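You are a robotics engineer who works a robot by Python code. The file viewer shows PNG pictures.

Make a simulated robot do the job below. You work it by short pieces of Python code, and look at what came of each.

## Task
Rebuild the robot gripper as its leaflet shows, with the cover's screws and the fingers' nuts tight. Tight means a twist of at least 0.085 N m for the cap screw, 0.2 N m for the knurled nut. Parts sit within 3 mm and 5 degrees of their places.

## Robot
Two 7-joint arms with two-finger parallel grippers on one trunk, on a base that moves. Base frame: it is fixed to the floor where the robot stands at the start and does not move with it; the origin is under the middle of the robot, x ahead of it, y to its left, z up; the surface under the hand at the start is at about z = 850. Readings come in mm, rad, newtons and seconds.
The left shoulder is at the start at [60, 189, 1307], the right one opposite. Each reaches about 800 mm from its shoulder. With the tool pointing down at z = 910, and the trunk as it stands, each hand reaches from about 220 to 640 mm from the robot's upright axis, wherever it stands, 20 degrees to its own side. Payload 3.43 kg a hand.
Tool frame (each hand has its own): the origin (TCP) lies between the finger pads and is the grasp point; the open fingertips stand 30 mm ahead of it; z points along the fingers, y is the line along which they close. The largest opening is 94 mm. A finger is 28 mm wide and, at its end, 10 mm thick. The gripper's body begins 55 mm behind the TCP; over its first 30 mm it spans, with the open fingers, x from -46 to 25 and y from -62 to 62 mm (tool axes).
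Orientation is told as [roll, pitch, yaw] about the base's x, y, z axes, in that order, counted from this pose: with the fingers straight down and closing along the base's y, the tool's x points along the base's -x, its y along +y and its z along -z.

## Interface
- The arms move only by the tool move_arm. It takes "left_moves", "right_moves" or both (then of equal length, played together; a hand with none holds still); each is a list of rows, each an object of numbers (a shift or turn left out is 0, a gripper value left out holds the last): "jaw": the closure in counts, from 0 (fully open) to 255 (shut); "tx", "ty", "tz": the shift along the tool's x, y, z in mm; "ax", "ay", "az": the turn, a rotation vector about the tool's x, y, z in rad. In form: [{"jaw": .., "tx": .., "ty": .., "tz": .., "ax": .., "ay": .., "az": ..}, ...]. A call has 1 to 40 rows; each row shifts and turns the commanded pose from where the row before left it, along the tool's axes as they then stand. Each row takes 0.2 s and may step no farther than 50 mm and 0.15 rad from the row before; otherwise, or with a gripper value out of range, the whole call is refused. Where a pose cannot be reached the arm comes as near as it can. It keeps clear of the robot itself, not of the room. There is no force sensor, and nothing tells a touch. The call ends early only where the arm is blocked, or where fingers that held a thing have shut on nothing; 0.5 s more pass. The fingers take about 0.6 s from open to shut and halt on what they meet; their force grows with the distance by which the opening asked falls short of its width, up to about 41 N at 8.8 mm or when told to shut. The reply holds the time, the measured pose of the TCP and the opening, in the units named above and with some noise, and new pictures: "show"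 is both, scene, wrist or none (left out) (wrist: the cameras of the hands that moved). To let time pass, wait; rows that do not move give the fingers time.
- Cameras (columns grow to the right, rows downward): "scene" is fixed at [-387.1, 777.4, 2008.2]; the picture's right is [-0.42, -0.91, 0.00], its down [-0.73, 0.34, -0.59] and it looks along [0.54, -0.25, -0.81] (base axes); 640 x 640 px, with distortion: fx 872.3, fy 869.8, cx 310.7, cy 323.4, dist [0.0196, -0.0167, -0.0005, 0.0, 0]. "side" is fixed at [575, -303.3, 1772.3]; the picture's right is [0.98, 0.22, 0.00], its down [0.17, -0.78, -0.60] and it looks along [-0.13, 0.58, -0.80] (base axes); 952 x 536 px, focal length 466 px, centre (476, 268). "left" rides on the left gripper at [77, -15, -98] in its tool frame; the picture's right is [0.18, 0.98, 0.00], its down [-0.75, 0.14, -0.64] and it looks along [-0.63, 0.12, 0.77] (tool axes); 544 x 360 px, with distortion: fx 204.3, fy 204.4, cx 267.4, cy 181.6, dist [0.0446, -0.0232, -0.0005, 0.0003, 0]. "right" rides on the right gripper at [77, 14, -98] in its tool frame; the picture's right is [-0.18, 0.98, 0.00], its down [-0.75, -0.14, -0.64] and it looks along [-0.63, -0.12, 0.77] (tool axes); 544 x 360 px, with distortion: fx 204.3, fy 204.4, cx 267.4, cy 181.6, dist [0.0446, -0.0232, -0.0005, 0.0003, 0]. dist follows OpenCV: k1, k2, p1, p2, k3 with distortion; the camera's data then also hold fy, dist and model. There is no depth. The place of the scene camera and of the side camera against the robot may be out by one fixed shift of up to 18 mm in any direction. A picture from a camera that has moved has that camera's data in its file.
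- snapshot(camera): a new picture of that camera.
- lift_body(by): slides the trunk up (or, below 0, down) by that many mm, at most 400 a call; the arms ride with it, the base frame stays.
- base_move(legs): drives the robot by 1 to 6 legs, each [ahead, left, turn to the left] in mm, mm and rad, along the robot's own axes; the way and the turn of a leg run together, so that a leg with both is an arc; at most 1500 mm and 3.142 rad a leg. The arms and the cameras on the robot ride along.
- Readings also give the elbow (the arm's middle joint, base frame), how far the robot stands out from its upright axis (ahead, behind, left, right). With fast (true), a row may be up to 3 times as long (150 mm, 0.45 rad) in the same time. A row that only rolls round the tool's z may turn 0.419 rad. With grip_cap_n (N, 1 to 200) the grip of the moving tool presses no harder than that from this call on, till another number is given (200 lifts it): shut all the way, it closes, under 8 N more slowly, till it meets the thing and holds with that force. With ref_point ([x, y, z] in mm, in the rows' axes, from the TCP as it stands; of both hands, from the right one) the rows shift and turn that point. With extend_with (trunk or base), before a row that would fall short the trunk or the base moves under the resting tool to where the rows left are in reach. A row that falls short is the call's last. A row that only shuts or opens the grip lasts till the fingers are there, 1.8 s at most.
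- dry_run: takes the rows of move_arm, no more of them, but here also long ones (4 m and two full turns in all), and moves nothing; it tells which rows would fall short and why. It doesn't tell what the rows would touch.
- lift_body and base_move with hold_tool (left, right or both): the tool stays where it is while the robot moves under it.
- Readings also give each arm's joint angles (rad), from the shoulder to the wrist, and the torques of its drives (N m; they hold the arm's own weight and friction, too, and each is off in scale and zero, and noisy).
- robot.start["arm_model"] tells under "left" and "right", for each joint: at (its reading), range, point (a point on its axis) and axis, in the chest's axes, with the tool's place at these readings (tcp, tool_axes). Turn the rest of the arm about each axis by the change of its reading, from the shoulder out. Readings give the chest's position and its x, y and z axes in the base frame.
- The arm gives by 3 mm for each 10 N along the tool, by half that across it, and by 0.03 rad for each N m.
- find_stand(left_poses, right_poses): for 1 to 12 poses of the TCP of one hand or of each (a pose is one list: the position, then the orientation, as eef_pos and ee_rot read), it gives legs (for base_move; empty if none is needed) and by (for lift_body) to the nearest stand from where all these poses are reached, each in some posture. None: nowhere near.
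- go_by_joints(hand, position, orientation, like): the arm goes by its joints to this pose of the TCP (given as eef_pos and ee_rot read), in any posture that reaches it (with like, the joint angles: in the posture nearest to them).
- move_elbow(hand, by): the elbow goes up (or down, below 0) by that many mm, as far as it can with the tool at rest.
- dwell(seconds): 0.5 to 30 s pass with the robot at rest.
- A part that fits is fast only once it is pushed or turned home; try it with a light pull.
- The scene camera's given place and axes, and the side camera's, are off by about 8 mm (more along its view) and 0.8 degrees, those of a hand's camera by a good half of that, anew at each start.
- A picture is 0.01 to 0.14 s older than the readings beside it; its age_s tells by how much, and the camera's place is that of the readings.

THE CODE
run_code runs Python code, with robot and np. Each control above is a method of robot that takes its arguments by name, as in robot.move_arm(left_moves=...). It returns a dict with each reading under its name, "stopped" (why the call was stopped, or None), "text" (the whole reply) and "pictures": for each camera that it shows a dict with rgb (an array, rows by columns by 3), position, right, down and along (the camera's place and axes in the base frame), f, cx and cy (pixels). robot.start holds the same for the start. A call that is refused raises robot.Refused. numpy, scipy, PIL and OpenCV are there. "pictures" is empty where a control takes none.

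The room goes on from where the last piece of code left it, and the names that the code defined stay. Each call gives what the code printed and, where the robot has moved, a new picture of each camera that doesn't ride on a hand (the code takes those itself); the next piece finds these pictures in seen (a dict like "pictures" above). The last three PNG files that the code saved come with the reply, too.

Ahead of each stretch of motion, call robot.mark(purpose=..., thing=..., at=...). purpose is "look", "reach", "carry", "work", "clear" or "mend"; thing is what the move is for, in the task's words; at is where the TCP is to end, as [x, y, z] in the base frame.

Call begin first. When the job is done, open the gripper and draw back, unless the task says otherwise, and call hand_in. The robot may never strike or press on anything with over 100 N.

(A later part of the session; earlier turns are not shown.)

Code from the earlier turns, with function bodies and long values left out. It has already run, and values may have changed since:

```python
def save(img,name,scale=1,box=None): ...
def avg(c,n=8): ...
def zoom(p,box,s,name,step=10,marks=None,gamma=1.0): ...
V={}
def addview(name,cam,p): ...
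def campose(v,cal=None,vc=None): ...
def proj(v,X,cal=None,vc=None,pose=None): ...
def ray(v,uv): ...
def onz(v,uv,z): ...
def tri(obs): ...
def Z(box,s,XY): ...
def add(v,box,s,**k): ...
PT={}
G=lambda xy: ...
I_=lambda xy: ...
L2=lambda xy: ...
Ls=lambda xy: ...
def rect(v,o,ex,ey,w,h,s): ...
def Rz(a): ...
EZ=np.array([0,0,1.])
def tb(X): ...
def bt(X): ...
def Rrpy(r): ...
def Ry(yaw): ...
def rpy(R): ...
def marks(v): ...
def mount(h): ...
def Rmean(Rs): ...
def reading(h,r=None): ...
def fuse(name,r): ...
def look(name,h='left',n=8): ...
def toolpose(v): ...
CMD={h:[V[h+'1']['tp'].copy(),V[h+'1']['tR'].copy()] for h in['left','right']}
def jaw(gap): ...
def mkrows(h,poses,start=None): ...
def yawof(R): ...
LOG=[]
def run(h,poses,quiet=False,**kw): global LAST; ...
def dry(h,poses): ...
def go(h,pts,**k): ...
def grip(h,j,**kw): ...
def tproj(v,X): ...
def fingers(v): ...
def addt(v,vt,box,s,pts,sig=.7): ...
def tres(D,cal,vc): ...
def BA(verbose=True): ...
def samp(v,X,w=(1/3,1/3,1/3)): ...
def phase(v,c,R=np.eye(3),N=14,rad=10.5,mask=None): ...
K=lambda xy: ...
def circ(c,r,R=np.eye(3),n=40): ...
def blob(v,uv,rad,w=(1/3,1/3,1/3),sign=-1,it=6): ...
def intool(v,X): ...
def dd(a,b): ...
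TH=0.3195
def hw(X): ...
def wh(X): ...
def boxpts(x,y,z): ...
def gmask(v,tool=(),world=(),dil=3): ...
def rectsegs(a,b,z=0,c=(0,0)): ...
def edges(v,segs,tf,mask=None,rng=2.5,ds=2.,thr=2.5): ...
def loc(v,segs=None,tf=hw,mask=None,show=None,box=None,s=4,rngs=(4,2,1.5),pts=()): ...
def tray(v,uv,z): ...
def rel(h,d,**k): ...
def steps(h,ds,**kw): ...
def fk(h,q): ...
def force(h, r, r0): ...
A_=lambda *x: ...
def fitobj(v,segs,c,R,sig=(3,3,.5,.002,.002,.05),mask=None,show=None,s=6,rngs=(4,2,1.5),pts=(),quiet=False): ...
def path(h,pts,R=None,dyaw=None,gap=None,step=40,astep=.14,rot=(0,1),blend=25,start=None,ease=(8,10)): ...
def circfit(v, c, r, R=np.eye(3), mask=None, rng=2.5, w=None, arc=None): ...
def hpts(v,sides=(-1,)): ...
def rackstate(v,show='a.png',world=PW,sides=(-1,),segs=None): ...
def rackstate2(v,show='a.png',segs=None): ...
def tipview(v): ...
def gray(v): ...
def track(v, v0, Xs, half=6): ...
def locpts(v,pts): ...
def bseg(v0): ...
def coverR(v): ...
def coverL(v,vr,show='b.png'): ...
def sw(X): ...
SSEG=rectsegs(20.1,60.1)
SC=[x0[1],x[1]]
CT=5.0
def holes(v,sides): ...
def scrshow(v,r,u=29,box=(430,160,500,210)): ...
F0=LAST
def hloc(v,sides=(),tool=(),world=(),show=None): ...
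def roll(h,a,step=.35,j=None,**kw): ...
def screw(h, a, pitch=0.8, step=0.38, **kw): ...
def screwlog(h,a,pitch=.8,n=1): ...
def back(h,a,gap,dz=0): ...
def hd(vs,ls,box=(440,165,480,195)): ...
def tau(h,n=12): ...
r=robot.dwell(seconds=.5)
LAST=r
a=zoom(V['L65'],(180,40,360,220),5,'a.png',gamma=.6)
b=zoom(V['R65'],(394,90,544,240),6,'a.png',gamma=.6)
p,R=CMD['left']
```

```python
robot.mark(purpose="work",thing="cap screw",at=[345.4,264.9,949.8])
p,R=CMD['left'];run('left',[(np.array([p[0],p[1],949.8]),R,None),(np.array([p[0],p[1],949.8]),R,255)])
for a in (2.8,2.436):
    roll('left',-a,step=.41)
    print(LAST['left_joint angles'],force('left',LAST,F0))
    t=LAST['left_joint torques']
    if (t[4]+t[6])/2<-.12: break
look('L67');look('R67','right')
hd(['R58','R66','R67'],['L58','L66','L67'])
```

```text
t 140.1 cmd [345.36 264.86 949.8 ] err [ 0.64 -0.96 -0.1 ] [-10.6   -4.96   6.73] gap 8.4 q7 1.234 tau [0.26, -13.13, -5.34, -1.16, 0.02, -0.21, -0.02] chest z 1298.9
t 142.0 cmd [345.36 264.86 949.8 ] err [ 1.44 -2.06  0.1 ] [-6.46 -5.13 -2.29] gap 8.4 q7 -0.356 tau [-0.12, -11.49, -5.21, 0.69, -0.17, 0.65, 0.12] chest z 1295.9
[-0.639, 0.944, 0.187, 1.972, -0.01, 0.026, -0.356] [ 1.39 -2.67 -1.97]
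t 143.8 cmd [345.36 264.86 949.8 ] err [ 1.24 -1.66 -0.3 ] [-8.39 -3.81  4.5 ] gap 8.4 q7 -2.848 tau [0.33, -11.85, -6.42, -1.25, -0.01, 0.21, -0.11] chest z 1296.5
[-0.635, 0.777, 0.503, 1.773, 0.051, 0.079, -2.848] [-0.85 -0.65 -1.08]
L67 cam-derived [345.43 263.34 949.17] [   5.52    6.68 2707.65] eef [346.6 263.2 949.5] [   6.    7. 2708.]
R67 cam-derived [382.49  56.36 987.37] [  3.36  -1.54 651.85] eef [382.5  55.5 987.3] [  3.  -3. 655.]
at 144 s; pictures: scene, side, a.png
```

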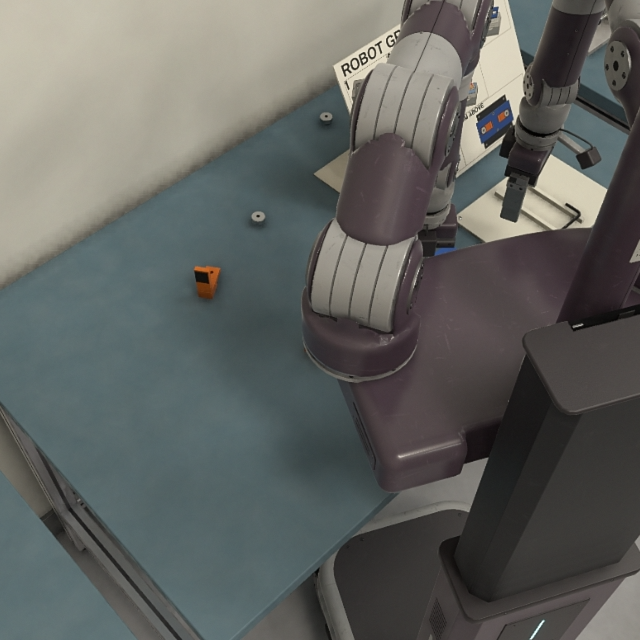

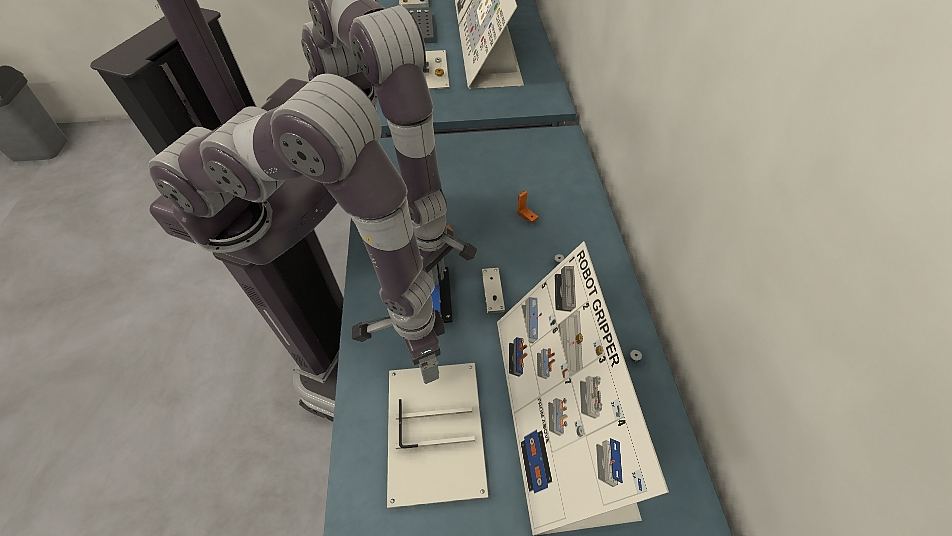

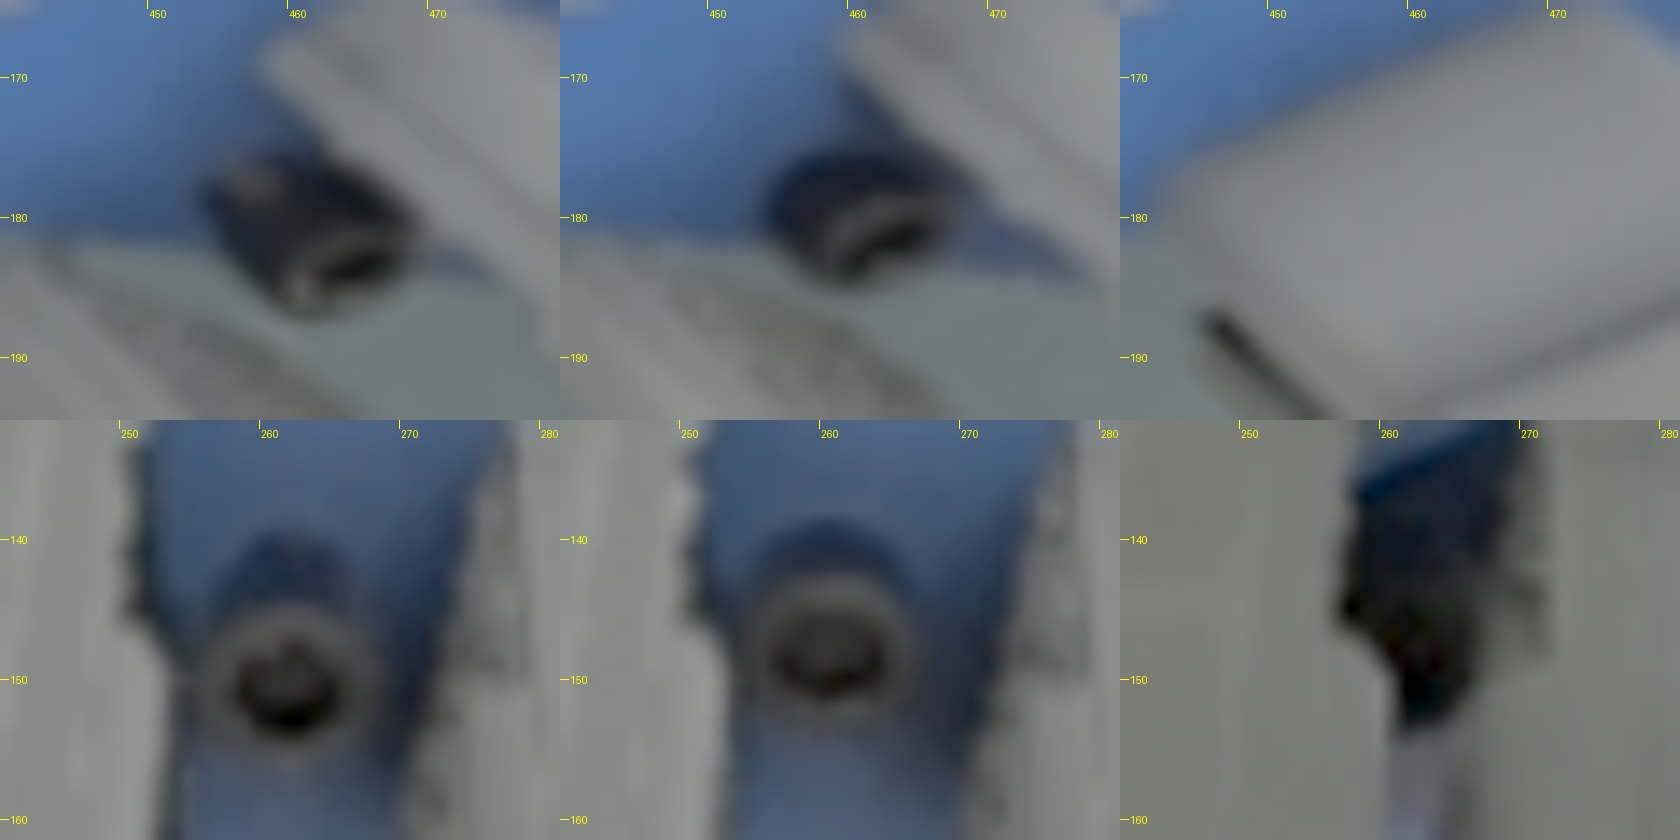

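```python
back('left',5.236,17)
print(LAST['left_joint angles'],force('left',LAST,F0),LAST.get("left joints allow a turn about the tool's z of"))
look('L68');look('R68','right');print(wh(V['L68']['tp']))
hd(['R60','R66','R68'],['L60','L66','L68'])
```

```text
t 147.5 cmd [345.36 264.86 949.8 ] err [ 1.04 -0.86 -0.6 ] [-6.44 -6.6   7.72] gap 17.3 q7 0.815 tau [0.25, -12.34, -5.63, -0.78, -0.05, -0.04, -0.13] chest z 1296.3
[-0.637, 1.107, -0.11, 2.135, 1.63, 0.0, 0.815] [0.04 0.09 0.99] [5.411, -3.316]
L68 cam-derived [345.37 263.75 949.42] [  -3.95    6.76 1666.05] eef [346.4 264.  949.2] [  -6.    7. 1664.]
R68 cam-derived [382.5   56.62 987.46] [  3.09  -1.38 651.75] eef [382.5  55.8 987.4] [  3.  -3. 655.]
[28.94  1.25 38.01]
at 147 s; pictures: scene, side, a.png
```

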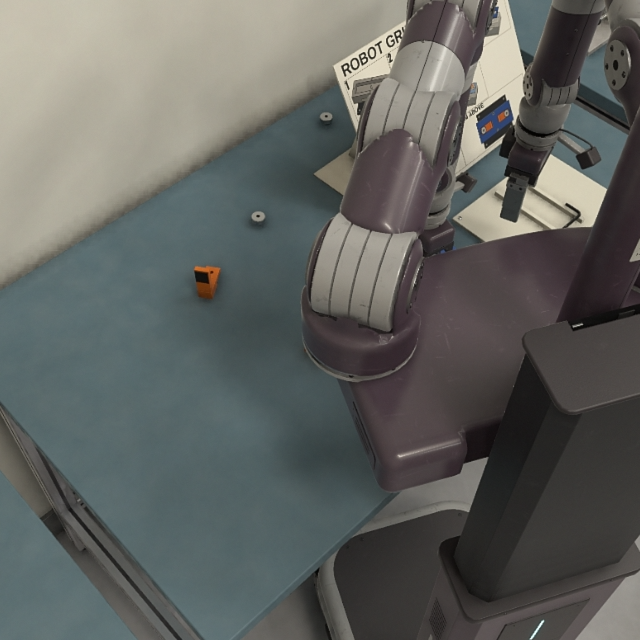

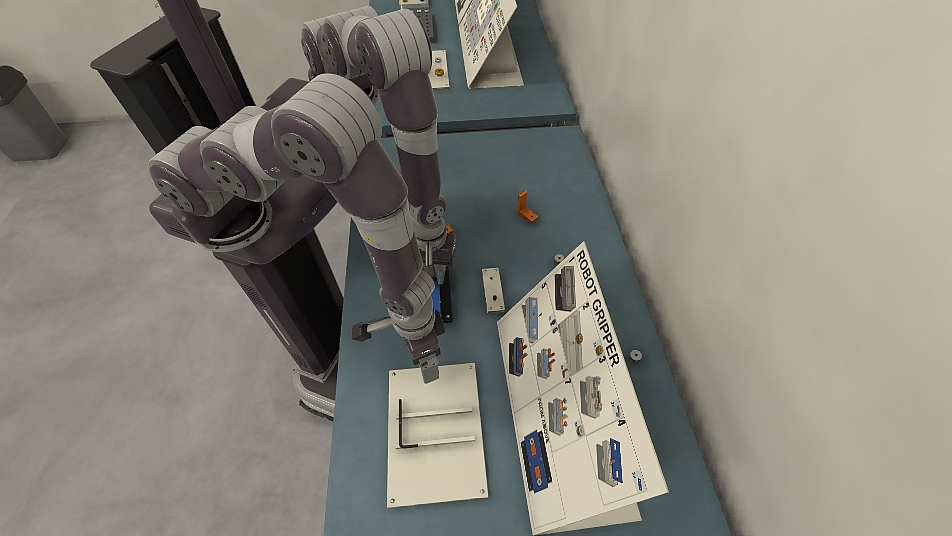

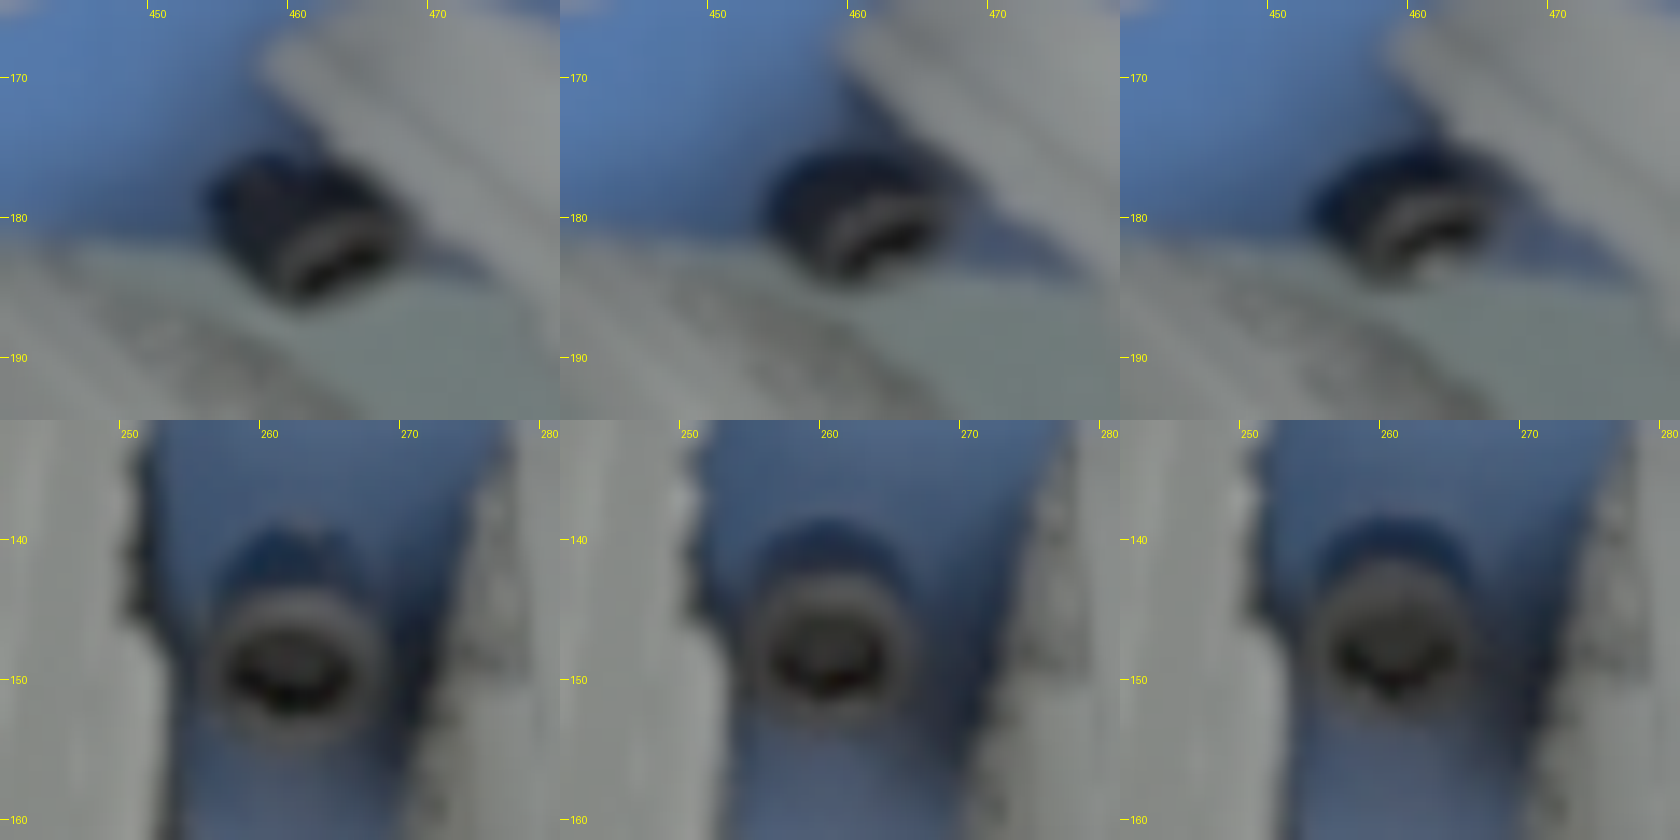

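```python
grip('left',255)
TT=[]
for i in range(4):
    roll('left',-.393,step=.2,quiet=True)
    t=LAST['left_joint torques'];TT.append((t[4],t[6],LAST['left_finger_gap']));print(TT[-1],force('left',LAST,F0),LAST['left_ee_rot'],yawof(CMD['left'][1]))
print(np.mean(TT,0))
```

```text
t 148.2 cmd [345.36 264.86 949.8 ] err [ 1.24 -0.56 -0.4 ] [-6.44 -6.6   7.72] gap 8.5 q7 0.815 tau [0.04, -12.65, -5.27, 0.02, -0.11, 0.2, -0.1] chest z 1296.2
(-0.09, -0.05, 8.5) [ 2.73  0.21 -1.98] [-0.008, 0.005, 1.269] 1.263296326794896
(-0.06, -0.03, 8.5) [ 2.61 -1.48 -2.28] [-0.008, 0.001, 0.876] 0.8702963267948959
(0.03, -0.02, 8.5) [ 2.   -1.49 -2.29] [-0.008, -0.001, 0.482] 0.477296326794896
(-0.04, -0.06, 8.5) [ 3.78 -0.15 -3.5 ] [-0.008, -0.004, 0.089] 0.084296326794896
[-0.04 -0.04  8.5 ]
at 151 s; pictures: scene, side
```

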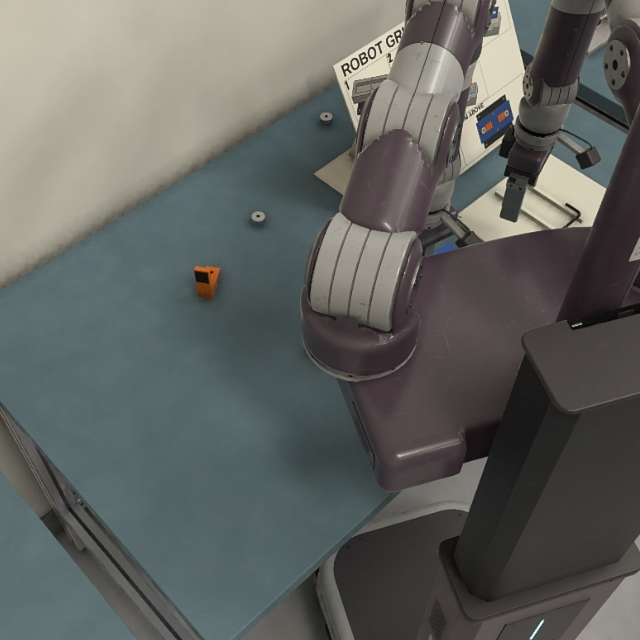

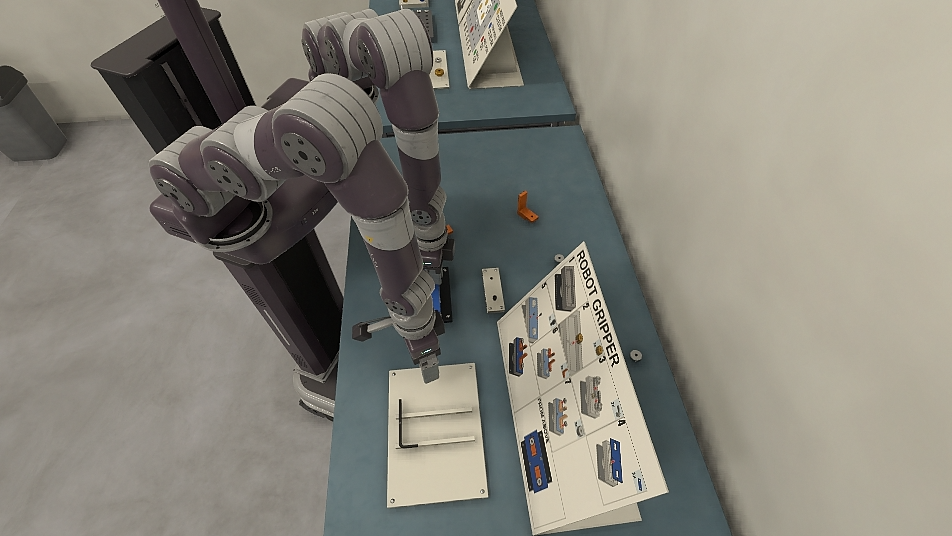

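```python
for i in range(3):
    roll('left',-1.221,step=.41,quiet=True)
    t=LAST['left_joint torques'];TT.append((t[4],t[6],LAST['left_finger_gap']));print(TT[-1],force('left',LAST,F0),LAST['left_ee_rot'],yawof(CMD['left'][1]),LAST['left_joint angles'])
    if (t[4]+t[6])/2<-.15: break
for i in range(2):
    r=robot.dwell(seconds=.5);print(r['left_joint torques'],r['left_finger_gap'])
```

```text
(0.05, 0.09, 8.0) [ 1.33 -2.59 -2.86] [0.003, -0.01, -1.128] -1.1367036732051041 [-0.639, 1.068, -0.033, 2.093, 0.194, 0.002, -0.543]
(-0.19, -0.09, 8.7) [ 1.93 -2.16 -0.47] [0.013, -0.001, -2.348] -2.357703673205104 [-0.641, 0.904, 0.258, 1.937, -0.033, 0.026, -1.534]
(-0.06, -0.08, 8.7) [-0.   -4.06 -3.96] [0.008, 0.013, 2.711] 2.704481633974482 [-0.637, 0.815, 0.424, 1.834, 0.047, 0.051, -2.841]
[0.77, -11.78, -4.61, 0.9, -0.2, 0.72, 0.17] 8.7
[0.4, -11.45, -4.59, 0.53, -0.25, 0.64, 0.18] 8.7
at 155 s; pictures: scene, side
```

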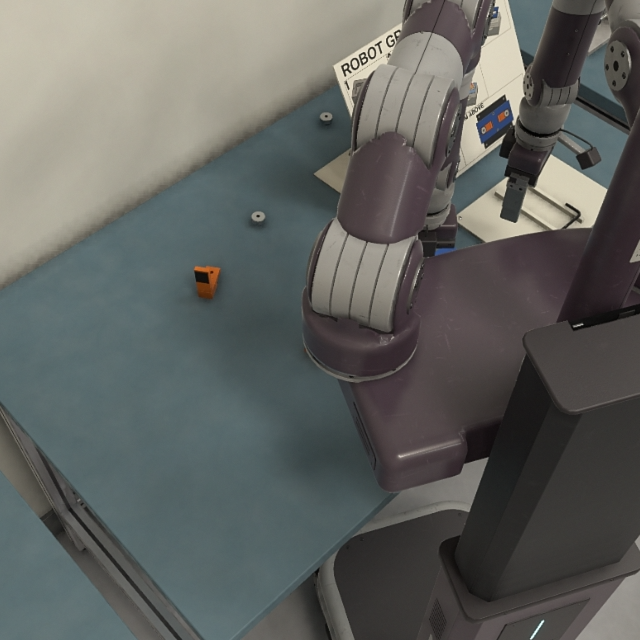

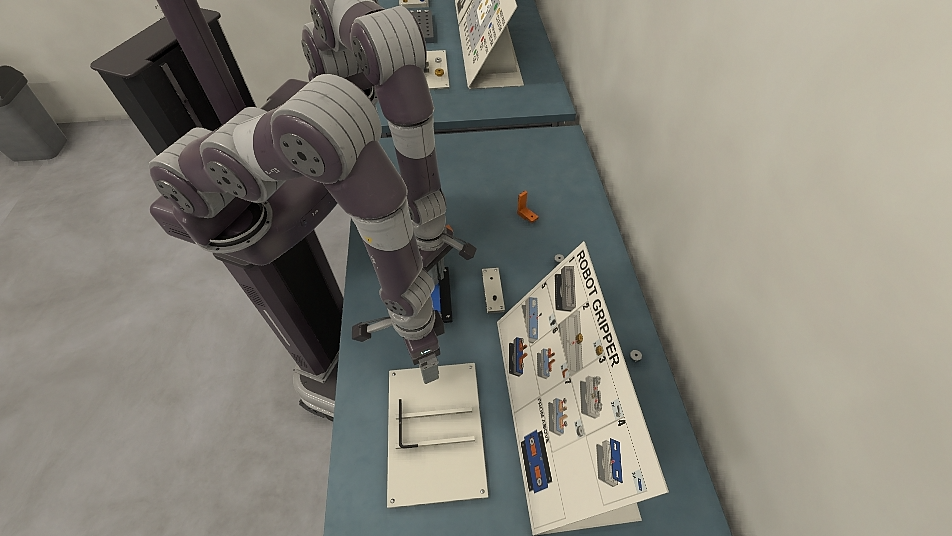

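```python
p,R=CMD['left']
run('left',[(p+EZ*3,R,None),(p+EZ*6,R,None),(p+EZ*8.5,R,None)])
print(force('left',LAST,F0))
look('L69');print(wh(V['L69']['tp']))
```

```text
t 156.3 cmd [345.36 264.86 958.3 ] err [ 0.54 -0.36 -7.2 ] [-10.14  -5.21   3.49] gap 9.0 q7 -2.841 tau [0.36, -17.8, -9.2, 0.35, 0.1, 0.87, -0.03] chest z 1294.1
[  0.9  -4.5 -23.1]
L69 cam-derived [343.51 263.1  951.26] [   7.77    8.54 2707.17] eef [345.9 264.5 951.1] [   7.    9. 2708.]
[27.8   1.55 39.88]
at 156 s; pictures: scene, side
```

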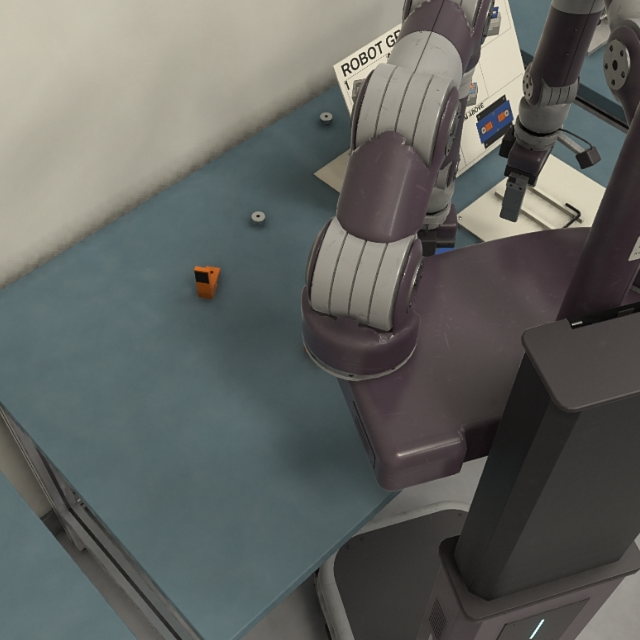

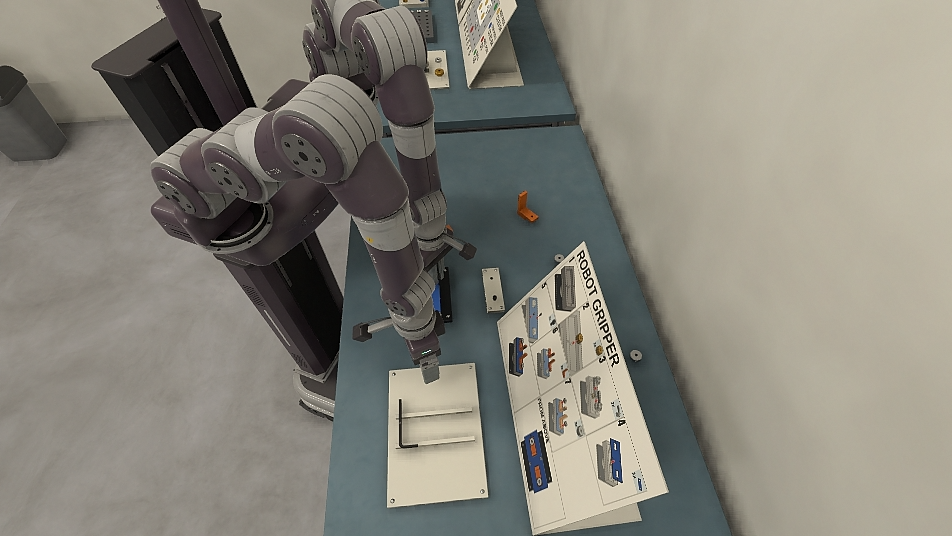

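```python
p,R=CMD['left']
run('left',[(p+EZ*3,R,None)])
print(force('left',LAST,F0))
look('L70');print(wh(V['L70']['tp']))
print(SC)
robot.mark(purpose="reach",thing="cap screw",at=[479.6,275.1,915])
p,R=CMD['left']
ps=[(p,R,jaw(20))]
print(yawof(R),LAST['left_joint angles'])
```

```text
t 157.6 cmd [345.36 264.86 961.3 ] err [-0.56 -0.76 -0.5 ] [-9.22 -5.65  7.49] gap 0.0 q7 -2.815 tau [-0.27, -11.56, -6.3, -1.38, 0.06, 0.04, -0.07] chest z 1294.2
[0.36 0.7  0.75]
L70 cam-derived [345.05 261.97 960.41] [   4.8     8.64 2712.27] eef [344.8 264.1 960.8] [   6.    9. 2712.]
[27.76  0.75 49.3 ]
[array([460.79, 332.15, 869.36]), array([479.66, 275.09, 869.  ])]
2.704481633974482 [-0.639, 0.787, 0.412, 1.854, 0.024, 0.079, -2.815]
at 158 s; pictures: scene, side
```

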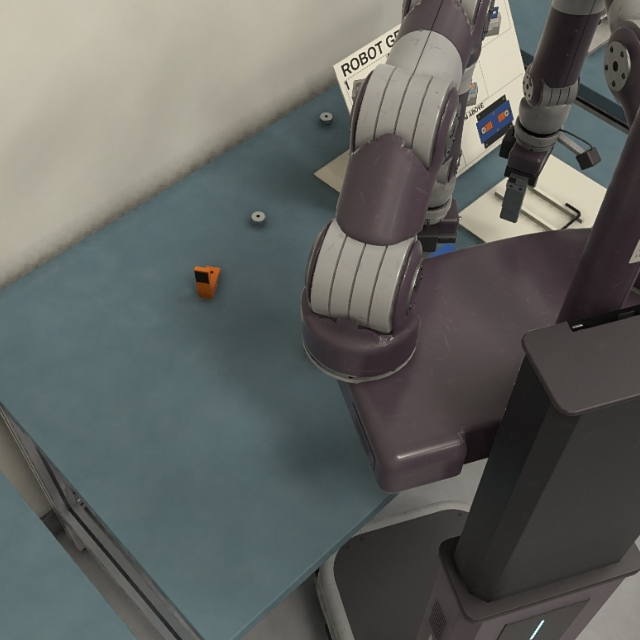

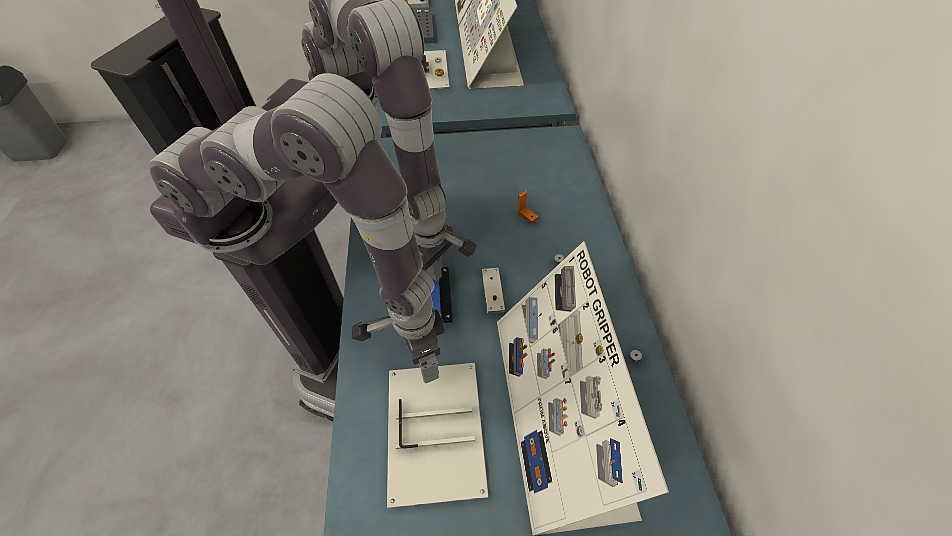

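```python
look('R70','right')
hd(['R66','R68','R70'],['L66','L68','L70'])
```

```text
R70 cam-derived [380.89  55.74 987.19] [  4.92   0.54 653.02] eef [383.1  56.8 986.1] [  3.  -3. 655.]
at 158 s; pictures: a.png
```

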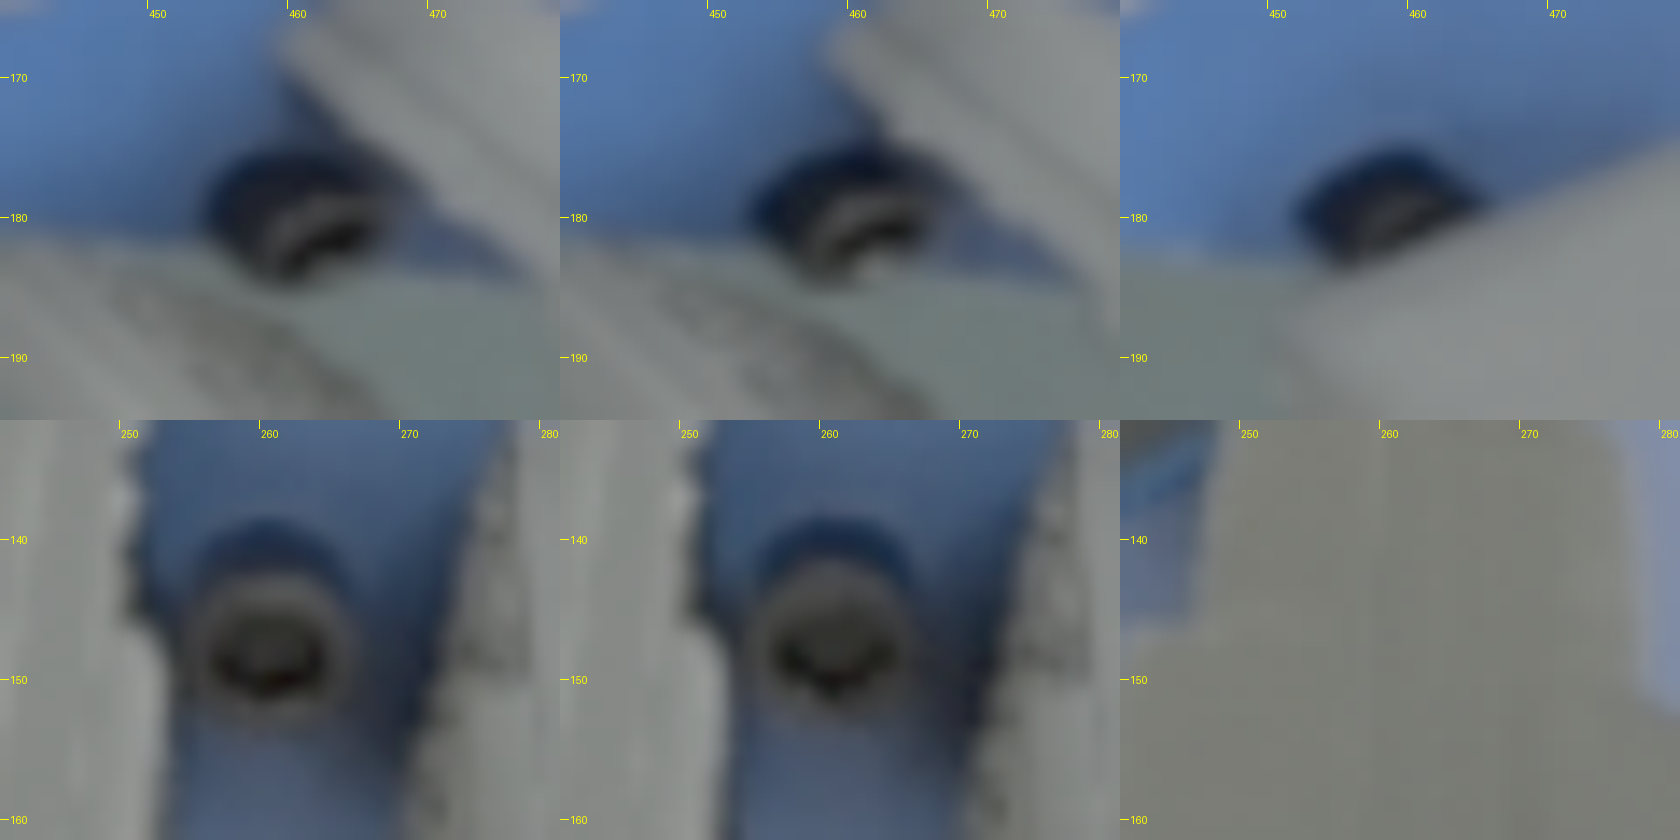

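```python
robot.mark(purpose="work",thing="cap screw",at=[345.4,264.9,949.7])
p,R=CMD['left']
run('left',[(p,R@Rz(-.35*k),jaw(17)) for k in range(1,6)]+[(p-EZ*d,R@Rz(-1.75-.115*(k+1)),None) for k,d in enumerate((5,9,11.6))])
look('L71');look('R71','right');print(wh(V['L71']['tp']),force('left',LAST,F0))
grip('left',255)
for i in range(6):
    roll('left',-.262,step=.3,quiet=True)
    t=LAST['left_joint torques'];print(t[4],t[6],LAST['left_finger_gap'],force('left',LAST,F0),(LAST['left_ee_rot'][2]-yawof(CMD['left'][1]))*1000)
grip('left',jaw(20))
look('L72');look('R72','right')
hd(['R68','R71','R72'],['L68','L71','L72'])
```

```text
t 159.6 cmd [345.36 264.86 949.7 ] err [ 0.54  0.24 -0.3 ] [-5.97 -0.57 14.7 ] gap 17.0 q7 -0.744 tau [-0.83, -11.93, -5.52, -0.93, -0.01, -0.11, -0.04] chest z 1294.2
L71 cam-derived [344.73 262.87 948.38] [    0.65    -6.08 -1469.87] eef [345.9 265.1 949.4] [    0.    -6. -1469.]
R71 cam-derived [381.18  55.74 987.28] [  4.9    0.68 653.11] eef [383.4  56.8 986.1] [  3.  -3. 655.]
[28.43  1.53 37.59] [1.85 1.27 2.18]
t 160.1 cmd [345.36 264.86 949.7 ] err [ 1.04 -0.06  0.  ] [-9.33 -7.87  6.74] gap 9.1 q7 -0.733 tau [-1.12, -12.0, -4.73, -0.05, -0.01, 0.32, -0.08] chest z 1295.4
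-0.02 -0.14 8.8 [ 2.06 -1.41 -2.43] 12.703673205103794
-0.06 -0.1 8.2 [ 3.09 -0.35  2.38] 8.703673205103346
0.11 -0.14 8.3 [-0.52 -2.66 -2.3 ] 11.703673205103904
-0.04 -0.13 8.4 [ 1.05 -2.01 -1.31] 6.70367320510401
0.08 0.0 8.2 [-0.12 -2.6  -2.16] 6.703673205103566
-0.11 -0.17 8.0 [ 2.15 -1.53 -0.45] 11.703673205103904
t 165.0 cmd [345.36 264.86 949.7 ] err [ 1.14 -0.46 -0.8 ] [-8.06  0.27 10.71] gap 20.2 q7 -2.351 tau [-0.08, -12.05, -6.77, -1.25, -0.03, 0.01, -0.01] chest z 1295.5
L72 cam-derived [344.71 263.19 949.48] [    8.61    -1.92 -3046.68] eef [346.5 264.4 948.9] [    8.    -1. -3045.]
R72 cam-derived [381.25  55.66 987.16] [  5.24   0.8  653.13] eef [383.1  56.6 986.6] [  3.  -3. 655.]
at 165 s; pictures: scene, side, a.png
```

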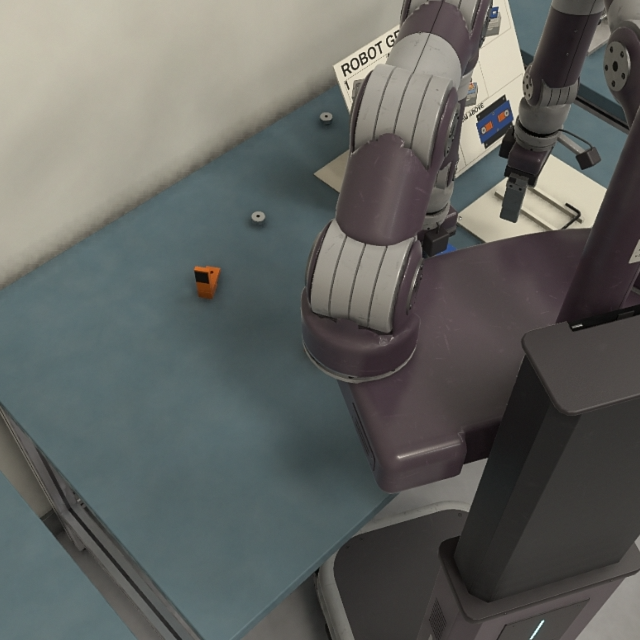

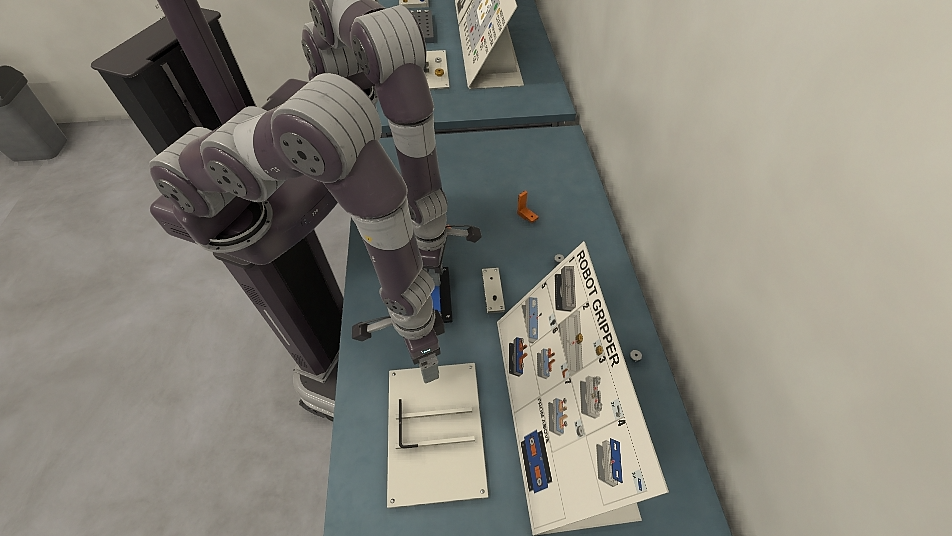

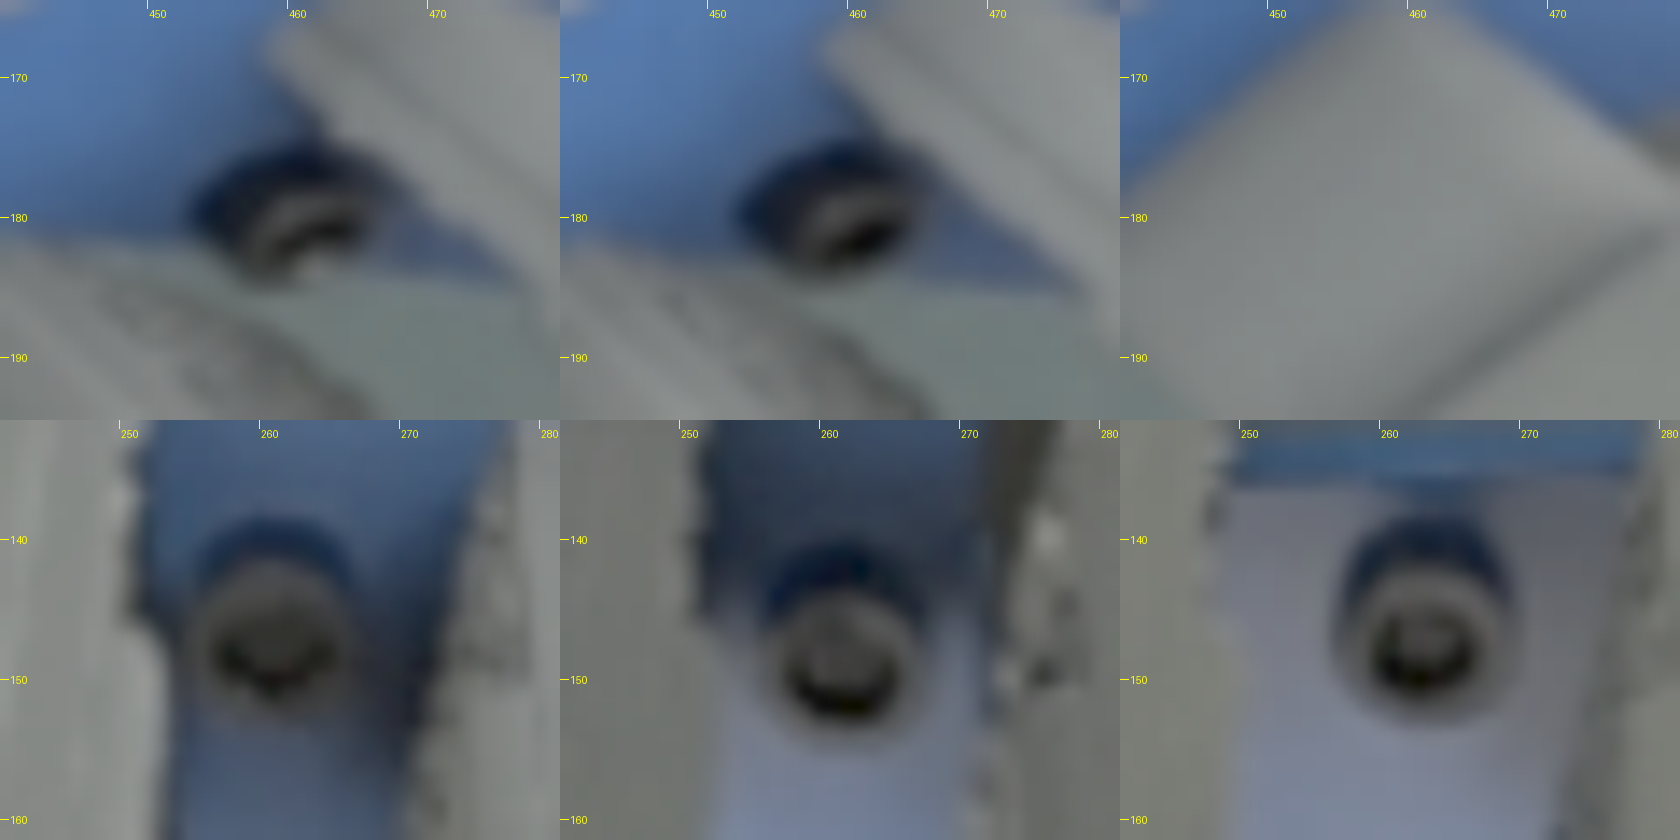

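```python
robot.mark(purpose="reach",thing="cap screw",at=[479.7,275.1,894])
p,R=CMD['left']
y2=TH-np.pi/2
ps=path('left',[p+EZ*35,[455,273,985],[479.7,275.1,950],[479.7,275.1,915]],R=Ry(y2),dyaw=(y2-yawof(R))%(2*np.pi),rot=(.08,.9),step=25)
print(len(ps));dry('left',ps)
run('left',ps)
look('L73');look('R73','right')
a=zoom(V['L73'],(200,60,340,200),6,'a.png',gamma=.7,marks=[proj('L73',circ(SC[1],4.25))]);b=zoom(V['R73'],(430,150,490,210),14,'a.png',gamma=.6,marks=[proj('R73',hw(circ([29,0,10],4.25)))]);save(np.hstack([a,b]),'a.png')
```

```text
17
every row is in reach
t 168.7 cmd [479.7 275.1 915. ] err [-0.3  1.1 -0.2] [-4.11 -3.48  3.3 ] gap 20.2 q7 -0.712 tau [-0.34, -15.09, -7.81, -2.32, -0.07, -0.06, -0.07] chest z 1302.0
L73 cam-derived [478.87 273.52 915.71] [    3.39    -7.22 -1248.16] eef [479.4 276.2 914.8] [    2.    -5. -1248.]
R73 cam-derived [381.18  55.72 987.27] [  4.93   0.78 652.92] eef [383.   56.7 986.8] [  3.  -3. 655.]
at 169 s; pictures: scene, side, a.png
```

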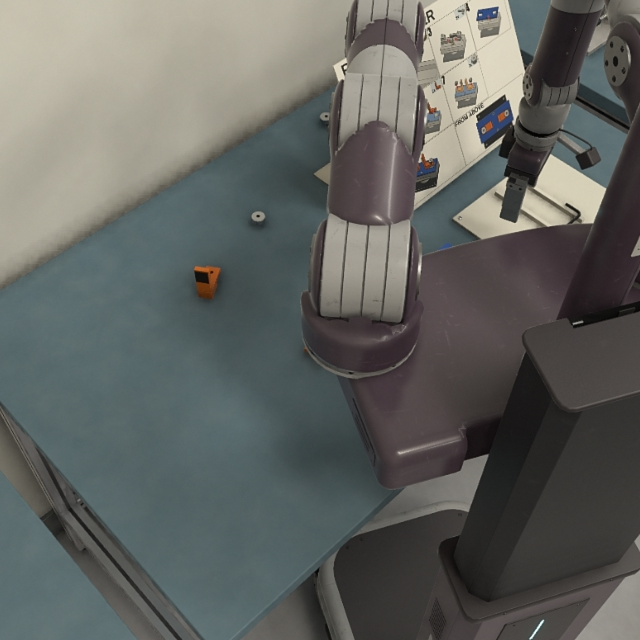

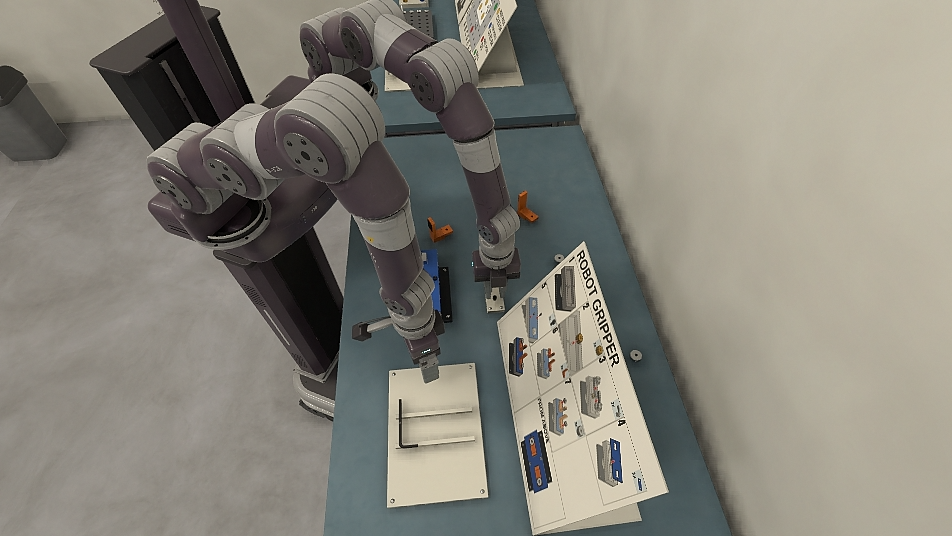

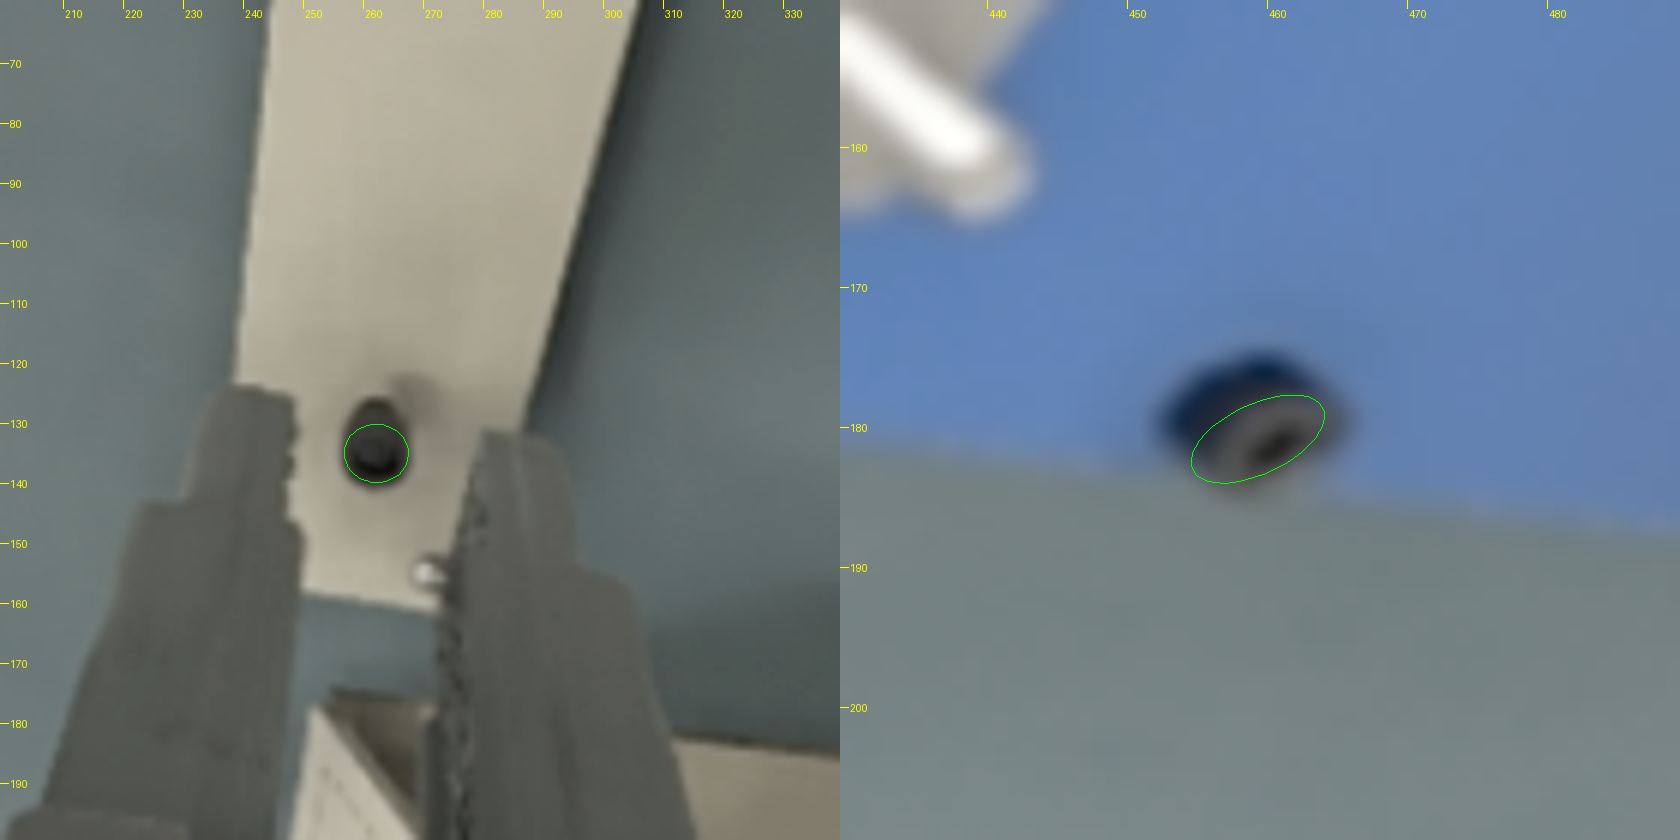

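```python
loc('L73',segs=SSEG,tf=sw,mask=gmask('L73'))
uv,c,r=circfit('L73',[SC[1][0],SC[1][1],869.2],4.25,w=[1,1,1],arc=(y2-1.9,y2+1.9))
print(uv,c,r,intool('L73',c))
zoom(V['L73'],(245,118,280,150),20,'a.png',gamma=.5,marks=[proj('L73',circ(c,r))])
```

```text
L73 vc [ 0.07 -0.32 -0.76] [ 0.47  0.26 -0.15] | seg res 0:-0.05(35) 2:-0.03(38) 3:0.09(6)
  true-cmd [-0.86  0.49  0.59] [-4.49 -4.35  3.51] tcp in housing [158.85 -29.39   4.29] yaw rel -1.5672948857306297
[262.1  135.82] [479.55 275.21 869.2 ] 4.683089549642692 [-0.32  0.43 46.39]
at 169 s; pictures: a.png
```

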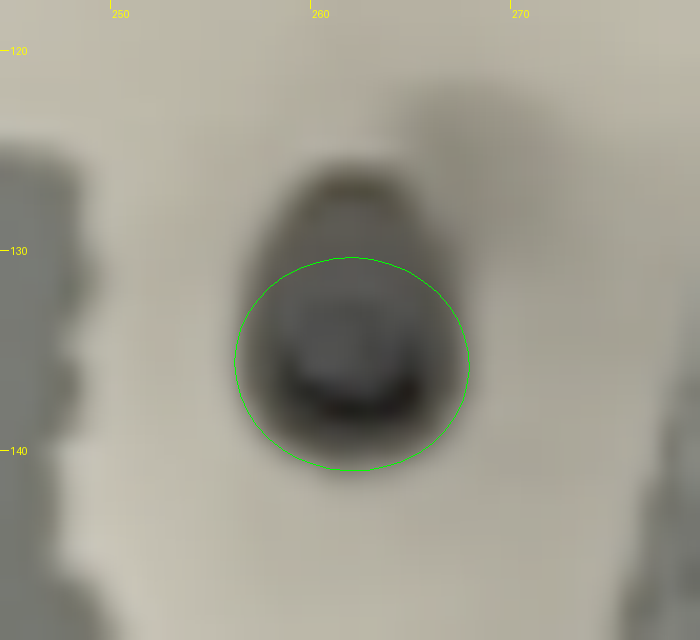

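```python
p,R=CMD['left']
go('left',[p+R@[-.2,.4,20.9]],step=12)
grip('left',255)
look('L74')
robot.mark(purpose="carry",thing="cap screw",at=[float(x) for x in hw([-29,0,39])])
p,R=CMD['left']
assert 7.5<LAST['left_finger_gap']<9.6
tgt=hw([-29,2.0,58])
ps=[(p+EZ*d,R,None) for d in (1.5,4,8,14,22)]
ps+=path('left',[[p[0],p[1],990],[tgt[0],tgt[1],995],tgt],R=Ry(TH+np.pi/2),dyaw=np.pi,rot=(0.0,.93),step=25,start=(ps[-1][0],R),ease=(100,8))
print(len(ps));dry('left',ps)
run('left',ps)
F1=LAST
look('L75');look('R75','right')
print(LAST['left_joint angles'],LAST.get("left joints allow a turn about the tool's z of"))
a=zoom(V['L75'],(160,0,400,240),3.5,'a.png',gamma=.7,marks=[proj('L75',hw(circ([u,0,CT],3))) for u in(-29,29)]);b=zoom(V['R75'],(474,100,544,170),12,'a.png',gamma=.6,marks=[proj('R75',hw(circ([-29,0,5],3)))]);save(np.hstack([a,b]),'a.png')
```

```text
t 169.5 cmd [480.14 275.04 894.1 ] err [ 0.36 -0.94 -0.4 ] [-3.48 -2.21  3.3 ] gap 20.2 q7 -0.714 tau [-0.22, -14.97, -7.72, -3.04, 0.03, -0.11, -0.04] chest z 1302.0
t 170.1 cmd [480.14 275.04 894.1 ] err [ 0.56 -1.14 -0.3 ] [-11.38  -0.67  10.28] gap 8.6 q7 -0.733 tau [-0.03, -14.84, -7.47, -2.25, -0.05, -0.05, -0.03] chest z 1302.0
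L74 cam-derived [479.86 274.15 894.93] [   -3.57   -11.28 -1242.2 ] eef [480.7 273.9 893.8] [   -3.   -11. -1241.]
30
every row is in reach
t 176.5 cmd [290.64 246.39 969.3 ] err [-0.24  0.01  0.3 ] [-9.16 -4.14 10.71] gap 8.6 q7 2.768 tau [-0.53, -11.7, -5.76, -1.05, 0.05, -0.12, -0.07] chest z 1302.3
L75 cam-derived [290.81 245.21 969.58] [  -2.24   11.52 1901.33] eef [290.4 246.4 969.6] [  -1.   10. 1901.]
R75 cam-derived [381.17  55.46 987.18] [  5.3    0.57 652.89] eef [382.9  56.4 986.7] [  3.  -3. 655.]
[-0.803, 0.731, 0.482, 1.899, 0.077, 0.017, 2.768] [6.283, -2.967]
at 177 s; pictures: scene, side, a.png
```

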